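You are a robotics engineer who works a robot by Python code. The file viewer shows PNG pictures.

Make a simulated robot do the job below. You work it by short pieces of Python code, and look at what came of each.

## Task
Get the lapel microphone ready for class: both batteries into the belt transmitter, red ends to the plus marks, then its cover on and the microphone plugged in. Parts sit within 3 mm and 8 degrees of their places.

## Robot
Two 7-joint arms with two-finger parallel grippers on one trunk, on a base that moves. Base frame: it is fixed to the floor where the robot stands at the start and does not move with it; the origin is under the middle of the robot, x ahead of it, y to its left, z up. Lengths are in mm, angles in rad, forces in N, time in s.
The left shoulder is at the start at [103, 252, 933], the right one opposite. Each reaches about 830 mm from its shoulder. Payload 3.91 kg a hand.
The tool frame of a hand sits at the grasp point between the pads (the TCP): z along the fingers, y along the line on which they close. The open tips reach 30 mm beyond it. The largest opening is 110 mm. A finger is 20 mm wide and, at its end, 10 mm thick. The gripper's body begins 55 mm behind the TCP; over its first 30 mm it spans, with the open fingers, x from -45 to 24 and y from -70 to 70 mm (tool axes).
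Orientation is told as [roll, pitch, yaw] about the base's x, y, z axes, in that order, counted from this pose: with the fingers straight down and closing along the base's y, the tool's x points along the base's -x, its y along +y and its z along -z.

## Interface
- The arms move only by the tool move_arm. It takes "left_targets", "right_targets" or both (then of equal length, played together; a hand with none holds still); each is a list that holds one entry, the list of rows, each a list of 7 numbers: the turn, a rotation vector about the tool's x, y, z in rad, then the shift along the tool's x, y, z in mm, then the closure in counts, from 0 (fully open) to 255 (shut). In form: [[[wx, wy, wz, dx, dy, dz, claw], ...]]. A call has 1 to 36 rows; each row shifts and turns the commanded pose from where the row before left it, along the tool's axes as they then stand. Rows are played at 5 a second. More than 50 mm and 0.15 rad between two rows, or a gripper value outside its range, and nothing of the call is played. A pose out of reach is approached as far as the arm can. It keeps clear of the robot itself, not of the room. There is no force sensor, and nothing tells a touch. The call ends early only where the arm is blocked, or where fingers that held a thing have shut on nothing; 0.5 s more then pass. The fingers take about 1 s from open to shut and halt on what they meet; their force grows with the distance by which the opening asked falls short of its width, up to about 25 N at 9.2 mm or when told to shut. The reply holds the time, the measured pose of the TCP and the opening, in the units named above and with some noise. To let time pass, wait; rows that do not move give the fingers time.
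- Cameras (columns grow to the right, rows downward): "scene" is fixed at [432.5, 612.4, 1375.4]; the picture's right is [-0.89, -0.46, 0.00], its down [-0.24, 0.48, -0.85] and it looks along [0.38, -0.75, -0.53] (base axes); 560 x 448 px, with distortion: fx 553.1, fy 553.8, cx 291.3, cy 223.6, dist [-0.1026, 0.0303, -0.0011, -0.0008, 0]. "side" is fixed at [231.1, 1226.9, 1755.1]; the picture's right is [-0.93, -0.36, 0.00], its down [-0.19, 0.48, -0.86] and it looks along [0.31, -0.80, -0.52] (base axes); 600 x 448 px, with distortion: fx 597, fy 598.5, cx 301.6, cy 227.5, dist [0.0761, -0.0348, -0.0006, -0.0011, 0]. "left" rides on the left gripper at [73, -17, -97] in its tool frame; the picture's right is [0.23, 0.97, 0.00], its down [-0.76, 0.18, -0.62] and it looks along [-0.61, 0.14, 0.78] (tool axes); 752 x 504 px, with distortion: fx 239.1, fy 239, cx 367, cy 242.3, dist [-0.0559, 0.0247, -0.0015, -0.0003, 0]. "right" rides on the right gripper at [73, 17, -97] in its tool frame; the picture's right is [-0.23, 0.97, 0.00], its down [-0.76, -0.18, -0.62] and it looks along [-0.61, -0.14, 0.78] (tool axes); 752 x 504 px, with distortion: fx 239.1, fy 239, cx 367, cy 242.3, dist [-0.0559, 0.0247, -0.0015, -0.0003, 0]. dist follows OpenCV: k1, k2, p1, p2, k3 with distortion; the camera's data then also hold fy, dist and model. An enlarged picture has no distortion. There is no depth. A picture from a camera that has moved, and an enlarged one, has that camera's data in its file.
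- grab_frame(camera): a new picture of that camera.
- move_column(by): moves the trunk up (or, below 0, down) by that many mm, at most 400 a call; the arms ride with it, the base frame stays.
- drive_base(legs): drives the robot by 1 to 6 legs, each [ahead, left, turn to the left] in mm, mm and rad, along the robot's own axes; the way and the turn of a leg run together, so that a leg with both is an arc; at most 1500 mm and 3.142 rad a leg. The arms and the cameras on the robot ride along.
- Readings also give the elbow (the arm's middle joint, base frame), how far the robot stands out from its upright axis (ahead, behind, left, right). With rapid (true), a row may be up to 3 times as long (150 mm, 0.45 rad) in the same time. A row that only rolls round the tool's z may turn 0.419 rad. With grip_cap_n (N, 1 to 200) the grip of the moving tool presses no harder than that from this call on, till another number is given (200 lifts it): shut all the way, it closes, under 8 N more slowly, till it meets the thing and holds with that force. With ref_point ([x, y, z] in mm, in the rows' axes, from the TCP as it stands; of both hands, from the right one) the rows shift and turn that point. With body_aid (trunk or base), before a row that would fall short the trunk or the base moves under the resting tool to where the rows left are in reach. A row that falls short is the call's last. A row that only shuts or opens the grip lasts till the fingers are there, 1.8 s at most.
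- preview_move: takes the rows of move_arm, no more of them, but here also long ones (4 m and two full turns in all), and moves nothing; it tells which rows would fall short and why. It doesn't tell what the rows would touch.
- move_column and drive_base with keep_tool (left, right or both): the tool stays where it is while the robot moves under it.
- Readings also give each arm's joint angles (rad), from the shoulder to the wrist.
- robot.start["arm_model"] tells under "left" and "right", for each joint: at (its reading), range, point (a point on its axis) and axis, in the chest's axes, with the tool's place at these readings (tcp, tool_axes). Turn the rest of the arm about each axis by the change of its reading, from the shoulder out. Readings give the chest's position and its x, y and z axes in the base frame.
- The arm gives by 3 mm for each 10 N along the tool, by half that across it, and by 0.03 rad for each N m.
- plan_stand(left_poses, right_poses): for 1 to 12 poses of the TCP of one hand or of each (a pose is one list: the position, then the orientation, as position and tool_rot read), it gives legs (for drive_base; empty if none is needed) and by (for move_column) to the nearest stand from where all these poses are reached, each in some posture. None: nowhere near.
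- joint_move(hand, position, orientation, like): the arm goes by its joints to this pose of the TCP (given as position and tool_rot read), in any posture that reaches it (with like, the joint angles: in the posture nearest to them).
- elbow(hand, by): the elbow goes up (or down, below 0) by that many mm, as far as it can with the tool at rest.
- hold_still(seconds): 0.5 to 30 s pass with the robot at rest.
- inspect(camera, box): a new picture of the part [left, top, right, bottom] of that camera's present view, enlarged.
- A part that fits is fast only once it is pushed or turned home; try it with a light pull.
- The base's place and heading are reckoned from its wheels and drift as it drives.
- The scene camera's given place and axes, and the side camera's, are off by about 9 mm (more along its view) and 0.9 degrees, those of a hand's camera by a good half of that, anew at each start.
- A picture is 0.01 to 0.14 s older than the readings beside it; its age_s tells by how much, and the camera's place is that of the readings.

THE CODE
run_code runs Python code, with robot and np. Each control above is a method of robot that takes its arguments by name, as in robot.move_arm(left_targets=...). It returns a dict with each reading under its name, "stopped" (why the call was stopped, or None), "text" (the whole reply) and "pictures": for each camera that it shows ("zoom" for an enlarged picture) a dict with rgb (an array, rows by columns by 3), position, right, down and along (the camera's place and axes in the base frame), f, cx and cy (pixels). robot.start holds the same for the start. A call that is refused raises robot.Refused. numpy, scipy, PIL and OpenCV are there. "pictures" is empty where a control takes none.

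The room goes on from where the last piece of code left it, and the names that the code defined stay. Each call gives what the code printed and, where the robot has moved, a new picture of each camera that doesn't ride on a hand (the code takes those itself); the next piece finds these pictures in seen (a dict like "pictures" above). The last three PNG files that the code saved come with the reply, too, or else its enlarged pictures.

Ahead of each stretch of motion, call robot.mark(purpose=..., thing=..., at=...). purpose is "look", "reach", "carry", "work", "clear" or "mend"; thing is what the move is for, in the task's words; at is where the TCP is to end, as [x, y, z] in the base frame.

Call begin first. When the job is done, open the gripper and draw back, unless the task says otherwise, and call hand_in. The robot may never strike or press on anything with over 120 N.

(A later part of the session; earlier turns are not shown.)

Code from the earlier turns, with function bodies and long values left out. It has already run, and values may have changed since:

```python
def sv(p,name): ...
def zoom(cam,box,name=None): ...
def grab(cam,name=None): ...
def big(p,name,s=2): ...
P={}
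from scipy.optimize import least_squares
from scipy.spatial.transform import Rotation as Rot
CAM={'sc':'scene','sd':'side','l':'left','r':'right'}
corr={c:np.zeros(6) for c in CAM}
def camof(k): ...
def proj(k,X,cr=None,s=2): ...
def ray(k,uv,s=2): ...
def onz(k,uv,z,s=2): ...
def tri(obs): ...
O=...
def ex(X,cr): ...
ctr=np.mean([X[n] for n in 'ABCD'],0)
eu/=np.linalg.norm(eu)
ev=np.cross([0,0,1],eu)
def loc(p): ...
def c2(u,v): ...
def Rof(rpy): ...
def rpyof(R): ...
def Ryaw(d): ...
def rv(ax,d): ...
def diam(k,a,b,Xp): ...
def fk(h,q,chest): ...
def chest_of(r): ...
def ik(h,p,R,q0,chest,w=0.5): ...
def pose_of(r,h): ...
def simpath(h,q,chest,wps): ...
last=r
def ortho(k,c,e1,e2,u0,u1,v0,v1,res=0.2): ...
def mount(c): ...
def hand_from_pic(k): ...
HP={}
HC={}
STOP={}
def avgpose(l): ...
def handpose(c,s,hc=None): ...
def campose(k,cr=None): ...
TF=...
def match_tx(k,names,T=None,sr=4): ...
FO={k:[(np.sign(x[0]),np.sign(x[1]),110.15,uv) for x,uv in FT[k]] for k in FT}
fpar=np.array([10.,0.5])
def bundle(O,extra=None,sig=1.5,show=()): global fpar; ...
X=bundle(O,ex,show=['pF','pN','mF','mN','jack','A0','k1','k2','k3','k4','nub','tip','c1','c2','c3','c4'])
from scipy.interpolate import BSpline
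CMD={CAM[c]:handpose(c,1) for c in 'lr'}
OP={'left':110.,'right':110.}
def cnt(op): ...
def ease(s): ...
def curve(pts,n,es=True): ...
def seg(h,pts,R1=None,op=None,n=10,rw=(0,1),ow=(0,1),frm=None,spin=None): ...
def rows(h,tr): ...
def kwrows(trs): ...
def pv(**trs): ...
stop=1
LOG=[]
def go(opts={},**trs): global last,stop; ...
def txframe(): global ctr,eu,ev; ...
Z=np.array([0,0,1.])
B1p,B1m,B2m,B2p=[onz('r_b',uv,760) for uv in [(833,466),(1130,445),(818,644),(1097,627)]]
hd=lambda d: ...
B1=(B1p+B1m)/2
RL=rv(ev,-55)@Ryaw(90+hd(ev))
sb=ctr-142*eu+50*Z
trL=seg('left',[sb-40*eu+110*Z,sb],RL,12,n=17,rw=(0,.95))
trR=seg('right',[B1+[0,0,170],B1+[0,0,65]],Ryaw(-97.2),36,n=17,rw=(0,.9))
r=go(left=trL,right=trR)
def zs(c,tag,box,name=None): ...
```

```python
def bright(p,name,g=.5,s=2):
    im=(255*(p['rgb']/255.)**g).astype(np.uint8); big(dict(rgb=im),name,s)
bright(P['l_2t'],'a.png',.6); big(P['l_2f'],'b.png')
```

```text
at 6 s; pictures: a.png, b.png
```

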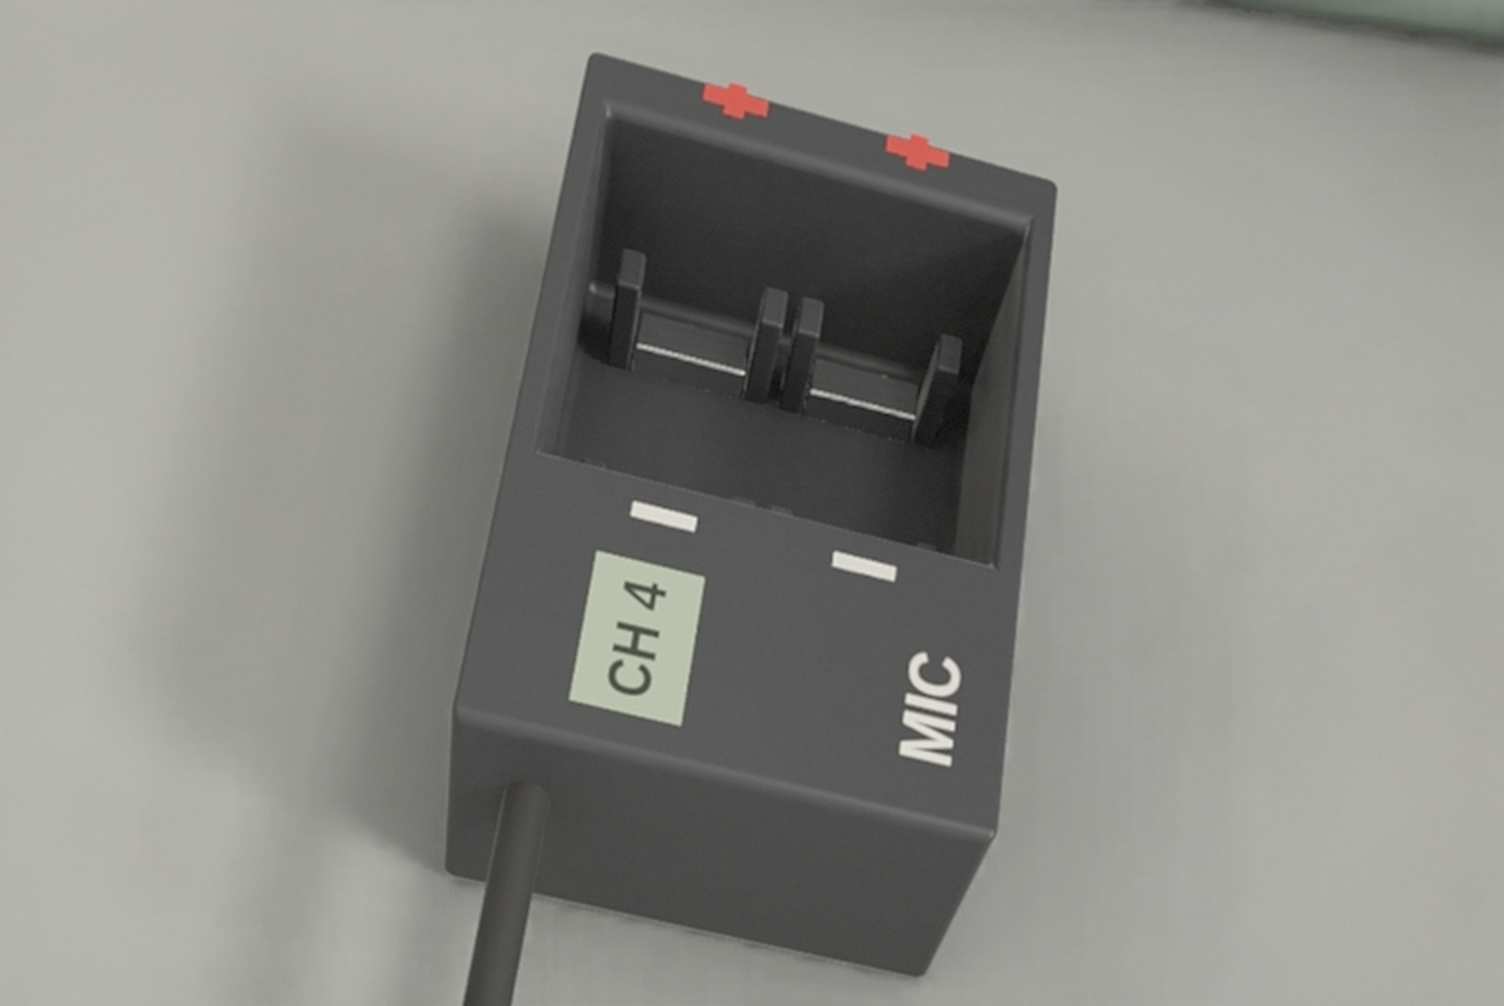

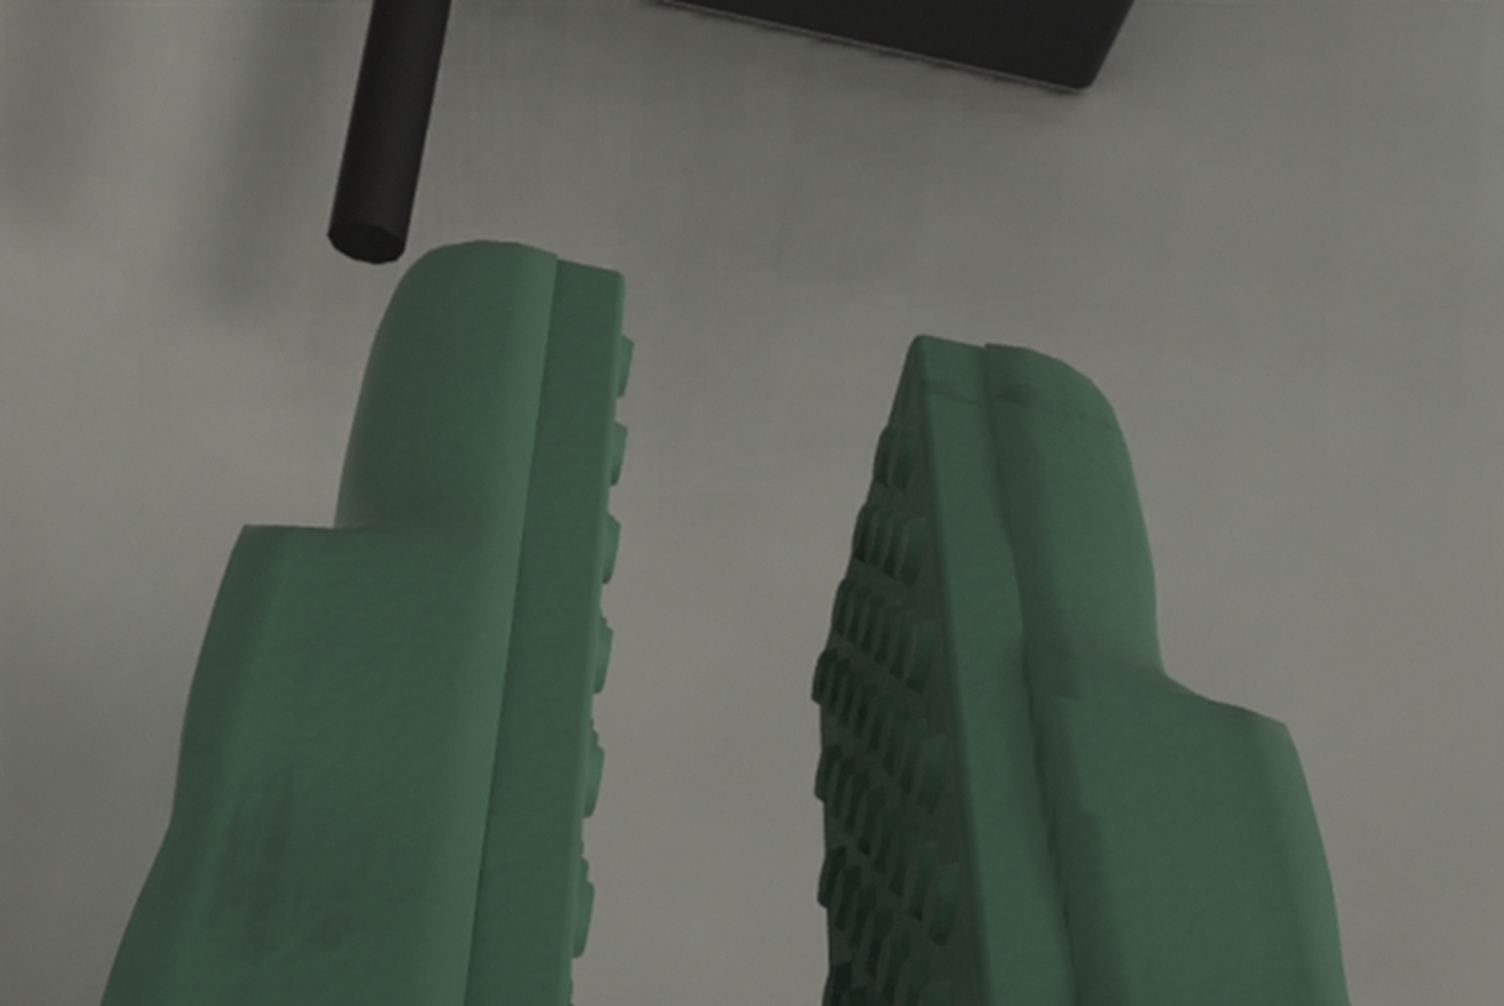

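```python
O['l_2t']=match_tx('l_2t',list(TF),sr=8); O['l_2t'].update(D=(590,51),A=(1058,183),B0=(922,978),C0=(445,872),d1=(569,700),d2=(596,551),d3=(705,577),d4=(681,726))
O['r_2a']=dict(nub=(1053,98),b1m=(497,256))
O['sc_b']['b1m']=(471,673); O['l_1b']['b1m']=(790,418); O['sd_b']['b1m']=(717,622)
O['r_2c']=dict(c1=(1191,57),c2=(975,794),c3=(311,927),c4=(353,262))
FO['r_2a']=[(1,-1,36.1,(278,667)),(-1,-1,36.1,(360,877)),(1,1,36.1,(796,558))]
FO['l_2f']=[(1,-1,12.4,(625,272)),(1,1,12.4,(917,333))]
FO['sc_2f']=[(1,1,36.1,(412,478)),(-1,1,36.1,(476,413)),(1,-1,36.1,(644,569))]
FH={'sc_2f':('r',2)}
import inspect as _i
def bundle(O,extra=None,sig=1.5,show=()):
    global fpar
    names=sorted({n for k in O for n in O[k] if len({(camof(kk),STOP.get(kk)) for kk in O if n in O[kk]})>1})
    X0=np.array([tri([(k,O[k][n]) for k in O if n in O[k]]) for n in names])
    cs=list(CAM); hs=sorted({(camof(k),STOP[k]) for k in O if camof(k) in('l','r')}|set(FH.values())); n0=26+6*len(hs)
    def un(x):
        cr={c:x[6*i:6*i+6] for i,c in enumerate(cs)}; cr['hc']={h:x[26+6*i:32+6*i] for i,h in enumerate(hs)}
        return cr,x[24:26],dict(zip(names,x[n0:].reshape(-1,3)))
    def f(x):
        cr,fp,X=un(x); r=[]
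        for k in O:
            ns=[n for n in O[k] if n in X]
            if ns:
                Xs=np.array([X[n] for n in ns]); sg=np.hypot(sig,0.15*2*P[k]['f']/np.linalg.norm(Xs[0]-P[k]['position']))
                r+=list(((proj(k,Xs,cr)-np.array([O[k][n] for n in ns]))/sg).ravel())
        for k in FO:
            hp,hR=handpose(*(FH[k] if k in FH else (camof(k),STOP[k])),cr['hc'])
            sg=np.hypot(sig,0.17*2*P[k]['f']/np.linalg.norm(hp-P[k]['position']))
            for sx,sy,op,uv in FO[k]: r+=list((proj(k,hp+hR@[sx*fp[0],sy*(op/2+fp[1]),30],cr)-uv)/sg)
        r+=[(fp[0]-10)/.3,(fp[1]-.3)/.7]
        for c in cs:
            m=1 if c in('sc','sd') else .55
            r+=list(cr[c][:3]/(m*0.009))+list(cr[c][3:]/(m*np.array([5,5,8])))
        for h in hs: r+=list(cr['hc'][h]/([.002,.002,.004,2.5,2.5,1] if h[1]==0 else [.002,.002,.002,.8,.8,.8]))
        if extra: r+=list(extra(X,cr))
        return np.array(r)
    x0=np.r_[np.concatenate([corr[c] for c in cs]),fpar,np.concatenate([HC.get(h,np.zeros(6)) for h in hs]),X0.ravel()]
    s=least_squares(f,x0,x_scale='jac',max_nfev=8)
    cr,fpar,X=un(s.x); HC.update(cr.pop('hc')); corr.update(cr)
    cov=np.linalg.inv(s.jac.T@s.jac); sd=dict(zip(names,np.sqrt(np.diag(cov))[n0:].reshape(-1,3)))
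    print('cost',s.cost,len(s.fun)-len(x0),'max',np.abs(s.fun).max(),'fpar',fpar)
    for c in cs: print(c,np.degrees(cr[c][:3]),cr[c][3:])
    for h in hs: print(h,HC[h][:3]*1000,HC[h][3:])
    for n in show: print(n,X[n],sd[n])
    return X
X=bundle(O,ex,show=['pF','mN','jack','A0','B0','b1m','nub','tip','c1','c2','c3','c4']); txframe()
zb=(X['b1m'][2]+X['nub'][2])/2
B1p,B1m,B2m,B2p=[onz('r_2a',uv,zb) for uv in [(633,757),(497,256),(1106,664),(1057,121)]]
print(B1p,B1m,B2m,B2p,hd(B1m-B1p),hd(B2p-B2m),np.linalg.norm(B1m-B1p),np.linalg.norm(B2m-B2p))
hp,hR=handpose('r',2); print('hand',hp,hp-CMD['right'][0],np.degrees(rpyof(hR)))
for n,uv in dict(a=(541,450),b=(607,108),c=(1031,222),d=(998,568)).items(): print(n,loc(onz('l_2t',uv,ctr[2])))
for a,b in [((642,378),(632,267)),((817,498),(774,305)),((861,531),(810,315)),((638,497),(637,346)),((857,648),(810,392)),((626,521),(628,368))]: print(loc(tri([('sc_tx',c2(*a)),('l_2t',b)])))
print([loc(onz('l_2t',uv,ctr[2]-10)) for uv in[(621,264),(643,270),(762,302),(786,308),(799,312),(822,318),(937,348),(959,356)]])
hp,hR=handpose('l',2)
for uv in [(625,272),(556,256),(480,241),(415,260),(378,330),(336,526),(244,526),(917,333),(1020,347),(1100,385),(1130,460),(1160,660),(1285,724)]:
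    t,d=ray('l_2f',uv); tt=hR.T@(t-hp); dd=hR.T@d; print(uv,tt+dd*(9-tt[0])/dd[0])
```

```text
cost 39.85885665824118 208 max 1.8853250671589223 fpar [9.75 0.83]
sc [-0.18 -0.13  0.97] [ 7.24 -0.73  7.28]
sd [ 0.05 -0.49  0.11] [-1.29  2.09 -7.11]
l [-0.07 -0.44  0.4 ] [1.77 3.91 6.68]
r [-0.12  0.37 -0.22] [ 4.87 -2.01  0.3 ]
('l', 0) [ 0.26 -0.17  0.36] [ 1.54 -0.04 -0.16]
('l', 1) [-1.17  0.45 -1.34] [ 0.15 -0.08  0.33]
('l', 2) [ 0.48 -0.06 -0.11] [-0.04  0.05 -0.38]
('r', 0) [ 0.5  -0.43 -0.61] [0.96 1.26 0.37]
('r', 1) [-0.98 -0.18  1.7 ] [ 0.02 -0.29  0.15]
('r', 2) [ 0.61  0.51 -0.25] [-0.26  0.26 -0.18]
pF [800.65  20.01 778.33] [0.56 0.61 0.69]
mN [798.49  88.8  778.38] [0.53 0.52 0.68]
jack [785.81 110.78 764.12] [0.64 0.65 0.85]
A0 [760.9   30.25 750.56] [0.59 0.67 0.8 ]
B0 [791.08 124.39 751.14] [0.55 0.56 0.75]
b1m [678.9  -74.85 761.03] [0.51 0.57 0.71]
nub [723.54 -78.04 761.65] [0.51 0.54 0.68]
tip [ 657.35 -173.7   760.33] [0.56 0.61 0.74]
c1 [822.25 -87.18 759.26] [0.59 0.58 0.71]
c2 [ 815.64 -144.21  759.36] [0.62 0.64 0.74]
c3 [ 758.55 -137.53  759.18] [0.55 0.61 0.72]
c4 [765.18 -80.55 759.04] [0.53 0.54 0.69]
[803.79  68.27 778.06] -17.704084648364695
[ 673.04 -122.92  761.34] [678.94 -74.75 761.34] [ 717.56 -128.46  761.34] [723.51 -79.98 761.34] 83.02732551186078 83.00251004325737 48.530942911150824 48.846579713284235
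hand [676.23 -98.41 825.54] [ 1.17 -0.37  0.54] [  0.26  -0.11 -97.12]
a [-12.72  26.19   0.  ]
b [40.3  26.37  0.  ]
c [ 40.94 -26.72   0.  ]
d [-13.18 -26.81   0.  ]
[ 30.98  20.51 -11.25]
[ 31.03   2.36 -11.24]
[ 30.89  -2.32 -11.21]
[ 28.1   18.41 -19.11]
[ 28.01  -4.43 -18.93]
[ 27.42  19.19 -21.64]
[array([ 29.54,  21.88, -10.  ]), array([ 29.52,  19.11, -10.  ]), array([ 29.48,   3.99, -10.  ]), array([ 29.54,   0.91, -10.  ]), array([ 29.45,  -0.77, -10.  ]), array([ 29.48,  -3.74, -10.  ]), array([ 29.58, -18.73, -10.  ]), array([ 29.23, -21.67, -10.  ])]
(625, 272) [ 9.   -6.92 31.72]
(556, 256) [  9.   -10.24  31.9 ]
(480, 241) [  9.   -13.86  31.81]
(415, 260) [  9.   -16.61  28.38]
(378, 330) [  9.   -17.53  20.74]
(336, 526) [  9.   -17.41   3.57]
(244, 526) [  9.   -20.82   2.25]
(917, 333) [ 9.    7.33 31.68]
(1020, 347) [ 9.   12.51 32.5 ]
(1100, 385) [ 9.   16.31 30.14]
(1130, 460) [ 9.   17.03 22.94]
(1160, 660) [ 9.   16.42  5.54]
(1285, 724) [ 9.   21.35  2.4 ]
at 6 s; pictures: none, as the robot has not moved
```

```python
CMD['right']=handpose('r',2); CMD['left']=handpose('l',2)
def fl(p): return [float(round(x,1)) for x in p]
d1=(B1p-B1m)/np.linalg.norm(B1p-B1m); B1=(B1p+B1m)/2+.65*d1; B2=(B2p+B2m)/2-.65*d1
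g=B1+27*Z
tr=seg('right',[g],Ryaw(-97),24,n=6); tr.append((g,Ryaw(-97),0))
robot.mark(purpose='reach',thing='first battery',at=fl(g))
r=go(dict(grip_cap_n=10),right=tr)
zs('r','a',[270,150,450,270],'a.png'); zs('sc','f',[305,245,399,320],'b.png')
```

```text
right_targets 7 max turn 0.001 shift 8.3
stop 3 t 8.4 stopped: None
left [846.6 202.8 826.5] read-cmd [-0.47 -0.86  0.51] pic-cmd [0.64 0.91 0.83] rot mrad [-0.58 -1.22  0.11] open 12.4
right [676.4 -97.9 787.8] read-cmd [ 0.49  1.58 -0.54] pic-cmd [-1.77  0.16 -0.5 ] rot mrad [ 3.14  1.84 -0.84] open 13.4
at 8 s; pictures: scene, side, a.png, b.png
```

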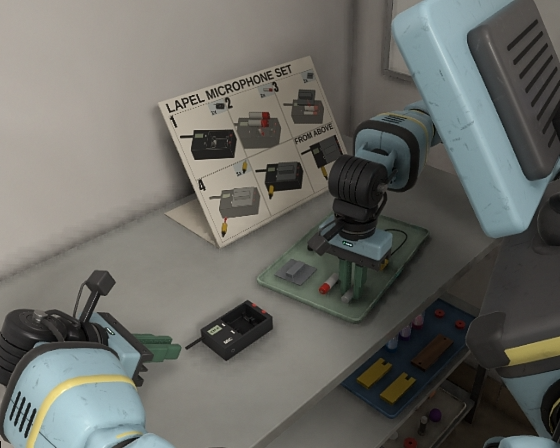

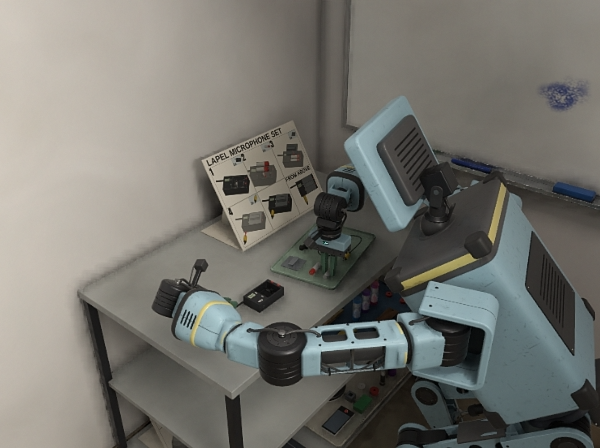

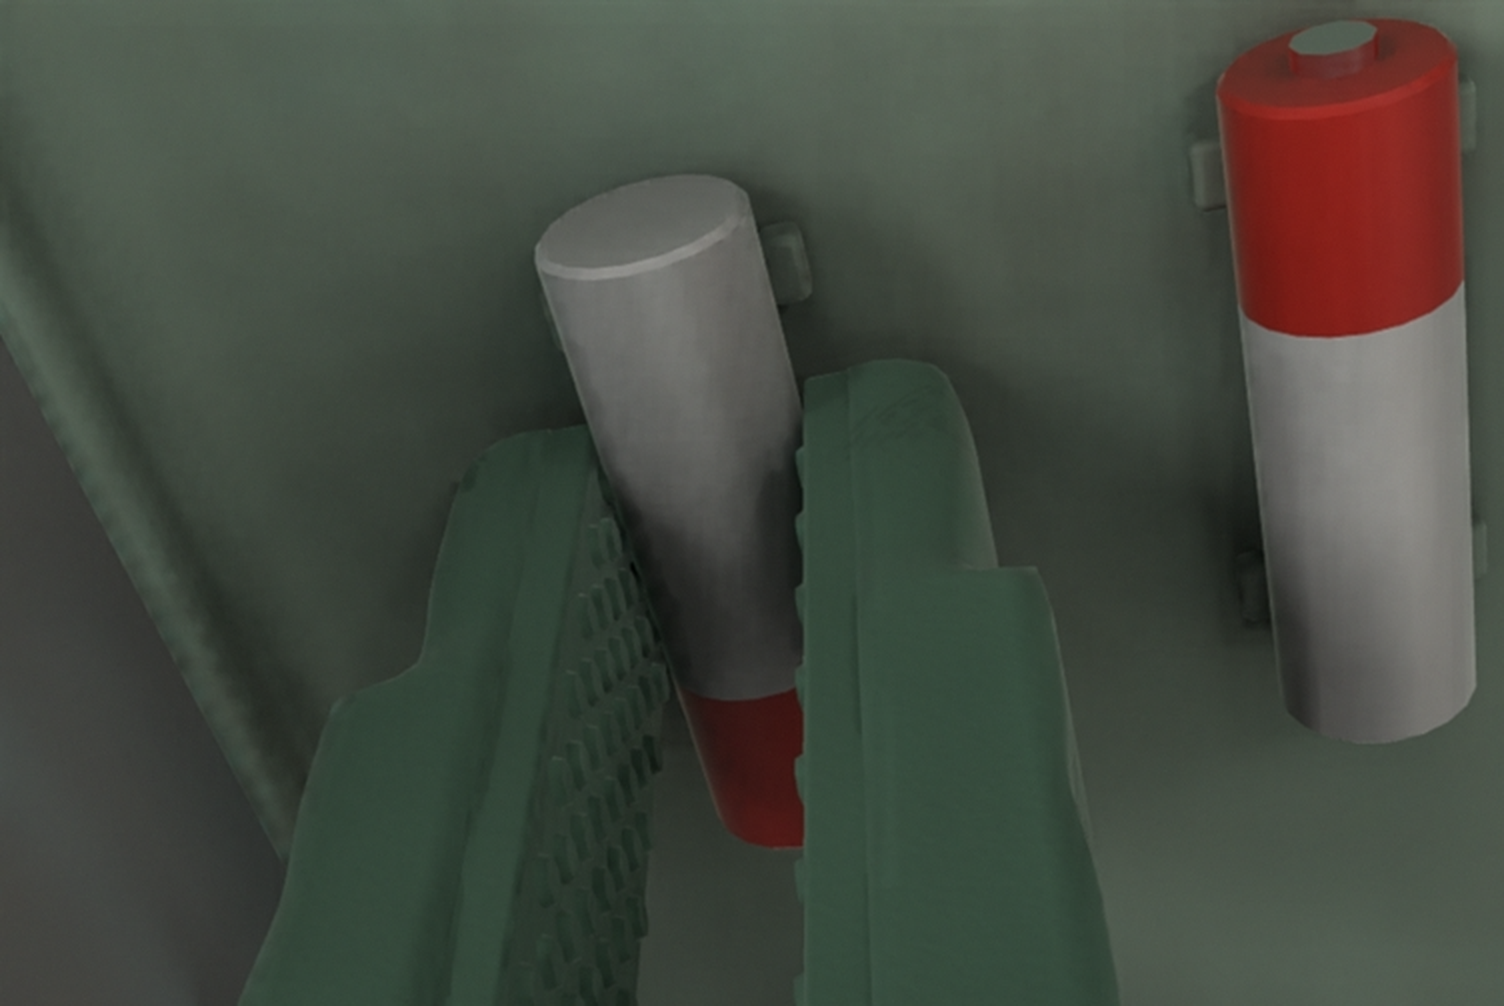

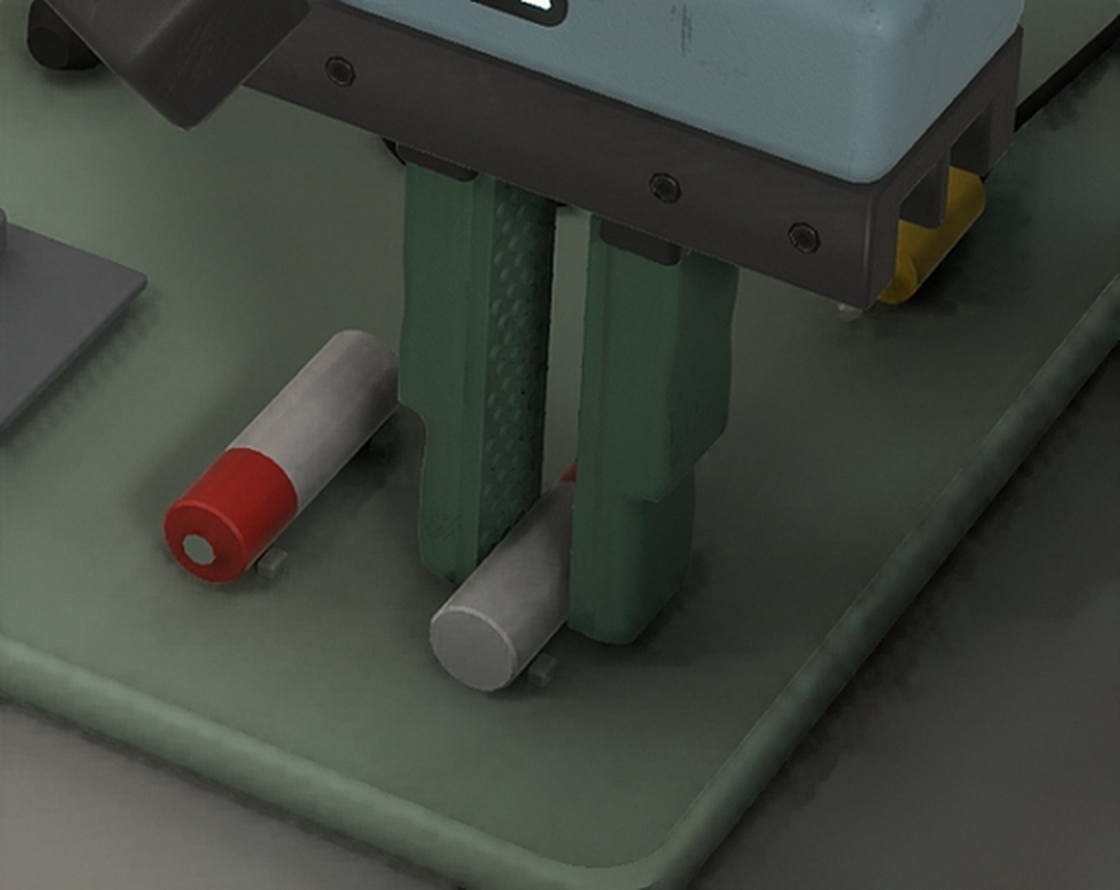

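```python
def W(u,v,z): return ctr+u*eu+v*ev+z*Z
RT=Ryaw(hd(ev)-90)
t=W(13.8,-11.4,44)
p0=CMD['right'][0]
tr=seg('right',[p0+65*Z,t+32*Z,t],RT,0,n=13,rw=(.2,.85))
robot.mark(purpose='carry',thing='first battery',at=fl(W(13.8,-11.4,31)))
r=go(right=tr)
zs('r','a',[255,85,480,265],'a.png'); zs('sc','t',[190,280,284,355],'b.png'); zs('l','t',[290,10,480,137],'c.png')
```

```text
right_targets 13 max turn 0.027 shift 25.6
stop 4 t 11.5 stopped: None
left [846.6 202.7 826.6] read-cmd [-0.47 -0.96  0.61] pic-cmd [0.56 0.91 0.92] rot mrad [-0.61 -1.34  0.02] open 12.4
right [786.8  59.4 821.5] read-cmd [-1.93  0.81 -0.56] pic-cmd [-2.92  0.52  1.49] rot mrad [-3.22 -1.13 -2.02] open 13.3
at 11 s; pictures: scene, side, a.png, b.png, c.png
```

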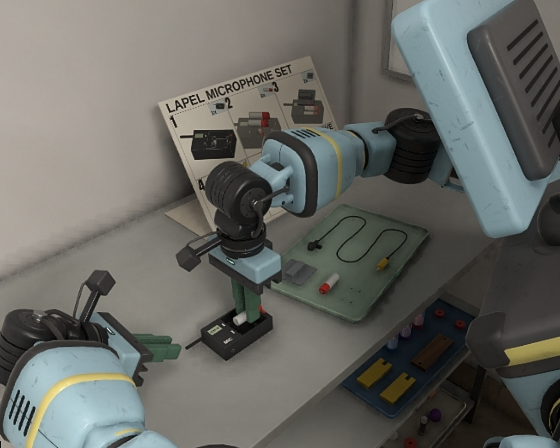

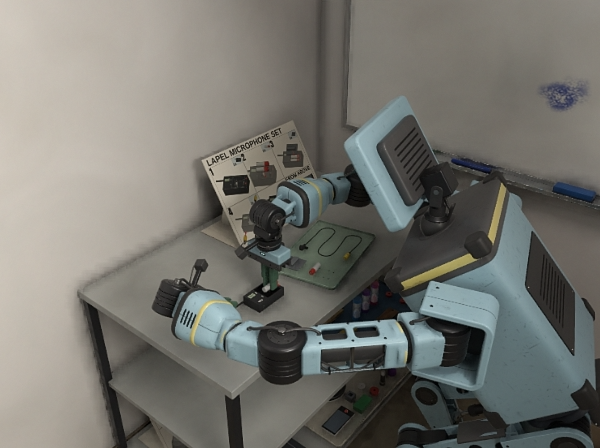

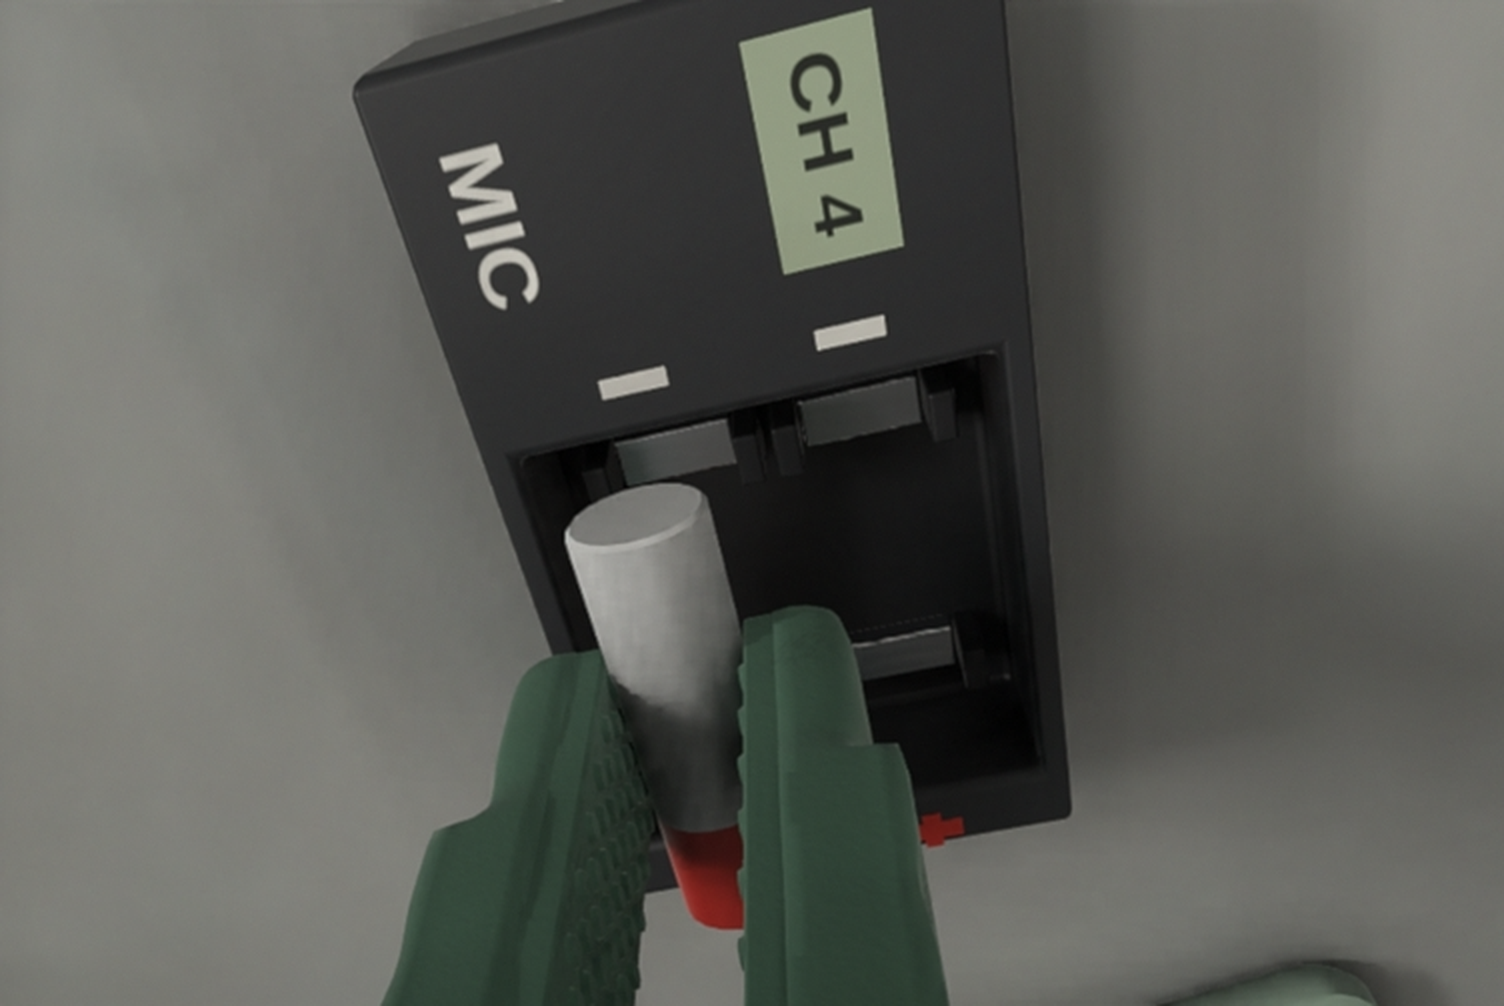

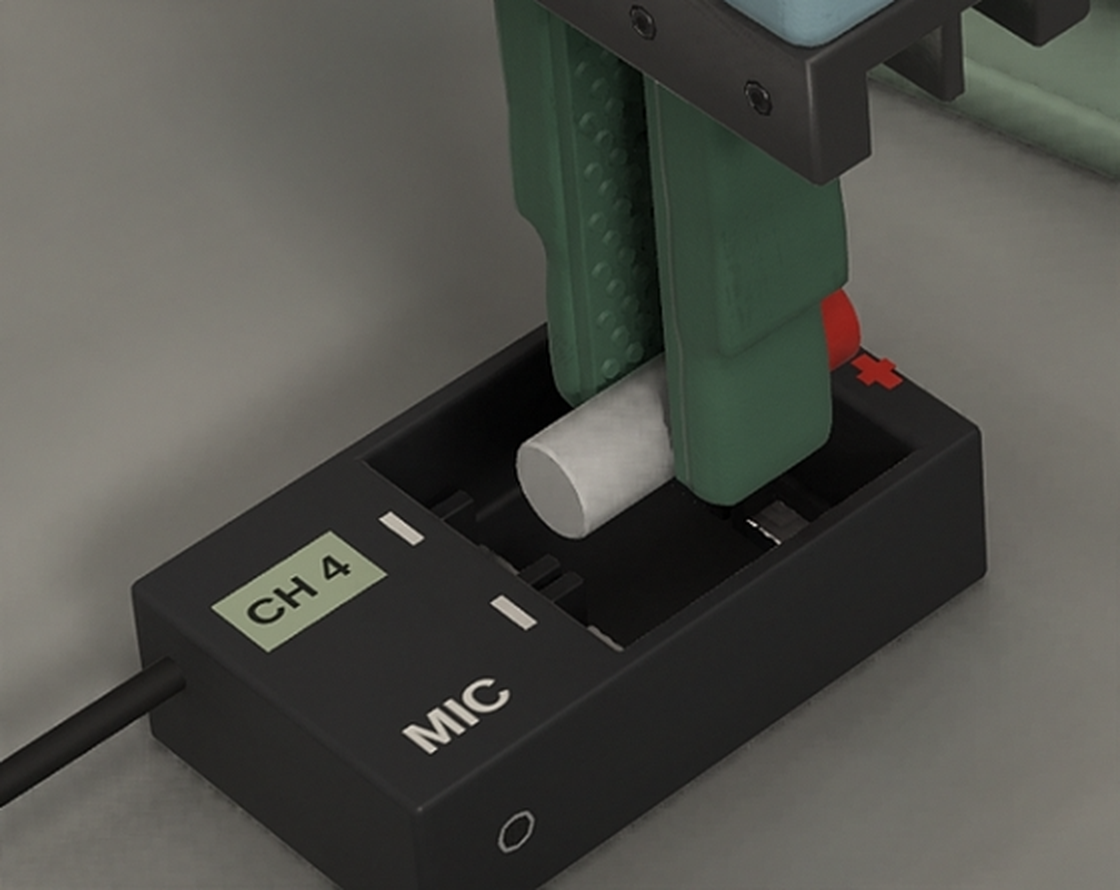

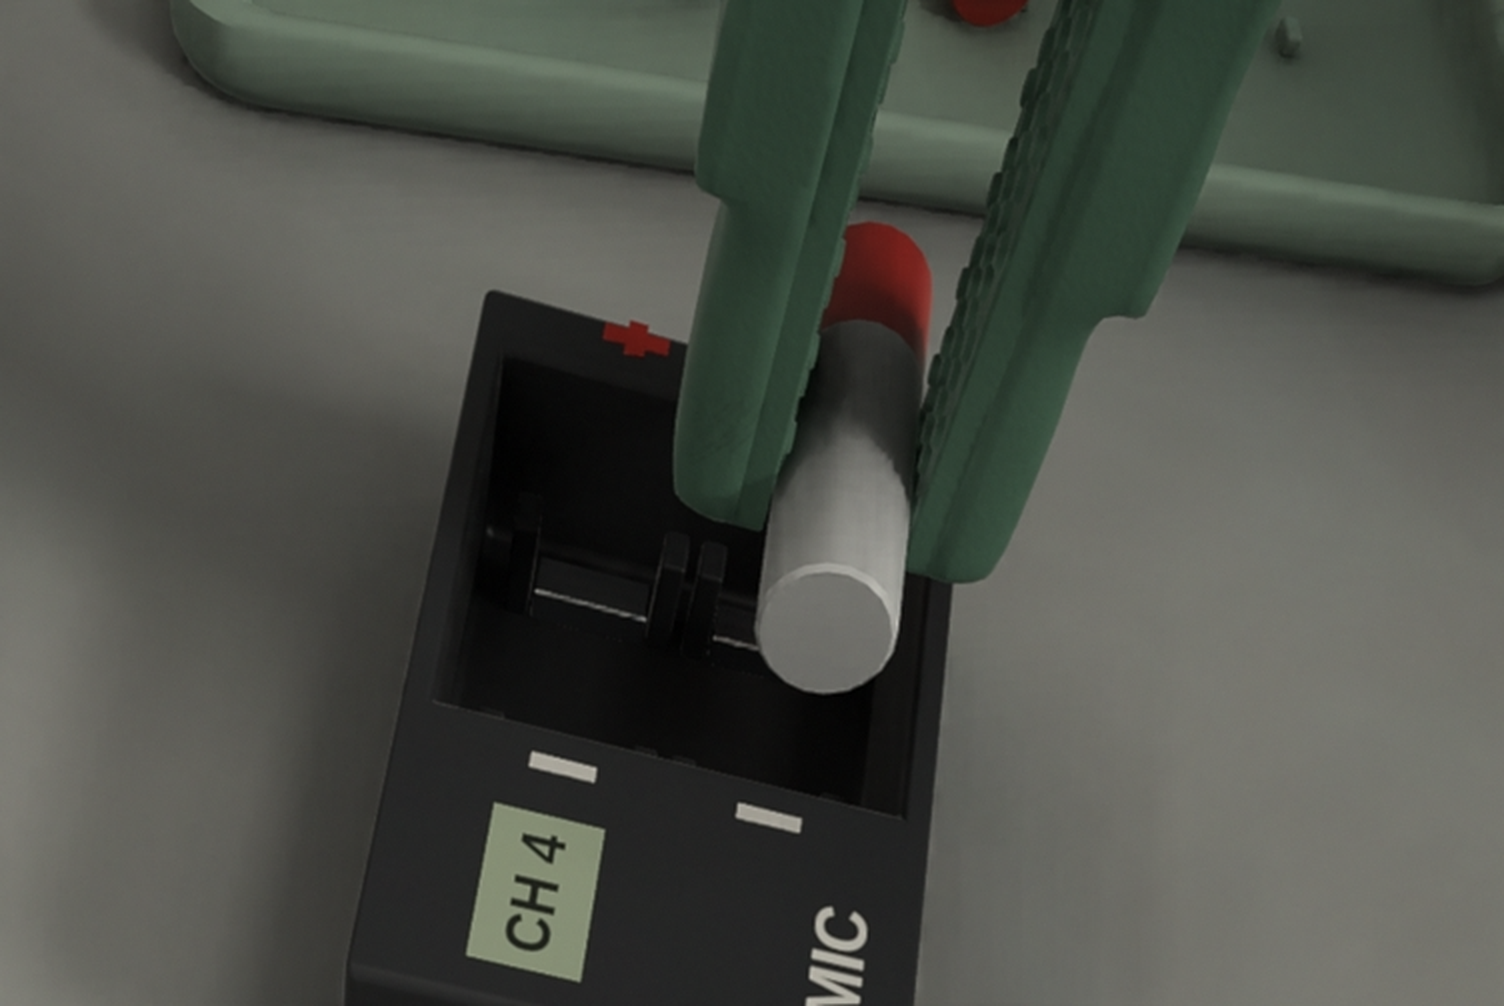

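```python
STOP['l_4t']=2
O['r_3a']=dict(nub=(1332,38),b1m=(641,222),k4=(1214,176))
FO['r_3a']=[(1,1,13.4,(804,379))]
FO['sc_3f']=[(1,-1,13.4,(567,627))]; FH['sc_3f']=('r',3)
O['r_4a']=match_tx('r_4a',['mF','mN','disp','mic']); O['r_4a'].update(pF=(934,830),d1=(872,8),d2=(904,246),d3=(784,274),d4=(739,43),e4=(636,515))
O['sc_4t']=dict(e4=(549,491)); O['l_4t']=match_tx('l_4t',['pF','mF','mN','disp']); O['l_4t']['e4']=(826,632)
FO['l_4t']=[(1,1,13.3,(762,531)),(1,-1,13.3,(906,571))]; FH['l_4t']=('r',4)
FO['sc_4t']=[(1,-1,13.3,(676,480))]; FH['sc_4t']=('r',4)
X=bundle(O,ex,show=['e4','jack','A0','B0','b1m','nub']); txframe()
hp,hR=handpose('r',4); print('hand',loc(hp),np.degrees(rpyof(hR)),'end',loc(X['e4']),'in hand',hR.T@(X['e4']-hp), hp-CMD['right'][0])
```

```text
cost 50.78994625126104 253 max 2.18934343948445 fpar [9.78 0.94]
sc [-0.2  -0.17  0.98] [ 8.17 -1.    6.75]
sd [ 0.03 -0.5   0.11] [-0.75  1.65 -7.37]
l [-0.04 -0.41  0.42] [1.68 4.   6.41]
r [-0.08  0.36 -0.23] [ 4.94 -1.89  0.12]
('l', 0) [ 0.2  -0.25  0.34] [ 1.38  0.1  -0.08]
('l', 1) [-1.23  0.54 -1.35] [0.04 0.08 0.29]
('l', 2) [ 0.47  0.24 -0.44] [-0.48  0.17 -0.56]
('r', 0) [ 0.59 -0.52 -0.57] [0.85 1.47 0.42]
('r', 1) [-0.59 -0.19  1.86] [-0.15 -0.17  0.2 ]
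('r', 2) [ 0.8   1.08 -0.3 ] [-0.67  0.48 -0.18]
('r', 3) [ 0.15 -0.12  0.17] [ 0.27 -0.42  0.3 ]
('r', 4) [-0.13 -0.39 -0.1 ] [ 0.91 -0.2  -0.23]
e4 [795.11  82.52 795.39] [0.43 0.45 0.53]
jack [785.35 111.09 764.31] [0.56 0.56 0.72]
A0 [760.45  30.59 750.75] [0.5  0.57 0.65]
B0 [790.63 124.69 751.33] [0.45 0.46 0.58]
b1m [678.56 -74.55 761.07] [0.4  0.44 0.56]
nub [723.15 -77.7  761.73] [0.4  0.43 0.54]
[803.33  68.6  778.23] -17.74038797229423
hand [ 14.01 -12.44  44.07] [   0.14   -0.16 -107.83] end [-10.75 -12.07  17.16] in hand [24.83  0.27 26.84] [-1.51  0.46  0.24]
at 11 s; pictures: none, as the robot has not moved
```

```python
CMD['right']=handpose('r',4)
t=CMD['right'][0]-.45*eu+.9*ev-13.7*Z
tr=seg('right',[t+5*Z,t],None,0,n=5); tr.append(tr[-1]); tr.append((t,tr[-1][1],18))
r=go(right=tr)
zs('sc','t',[190,280,284,355],'b.png'); k=zs('l','t',[290,10,480,137],'c.png'); STOP[k]=2;  zs('r','a',[255,85,480,265],'a.png')
```

```text
right_targets 7 max turn 0.000 shift 3.7
stop 5 t 13.2 stopped: None
left [846.6 202.8 826.4] read-cmd [-0.47 -0.86  0.41] pic-cmd [0.54 0.99 0.73] rot mrad [-0.67 -1.22  0.04] open 12.4
right [789.5  59.  808.8] read-cmd [ 1.29 -0.2   0.2 ] pic-cmd [ 1.22  0.   -0.32] rot mrad [ 2.7   1.08 -0.45] open 18.6
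at 13 s; pictures: scene, side, b.png, c.png, a.png
```

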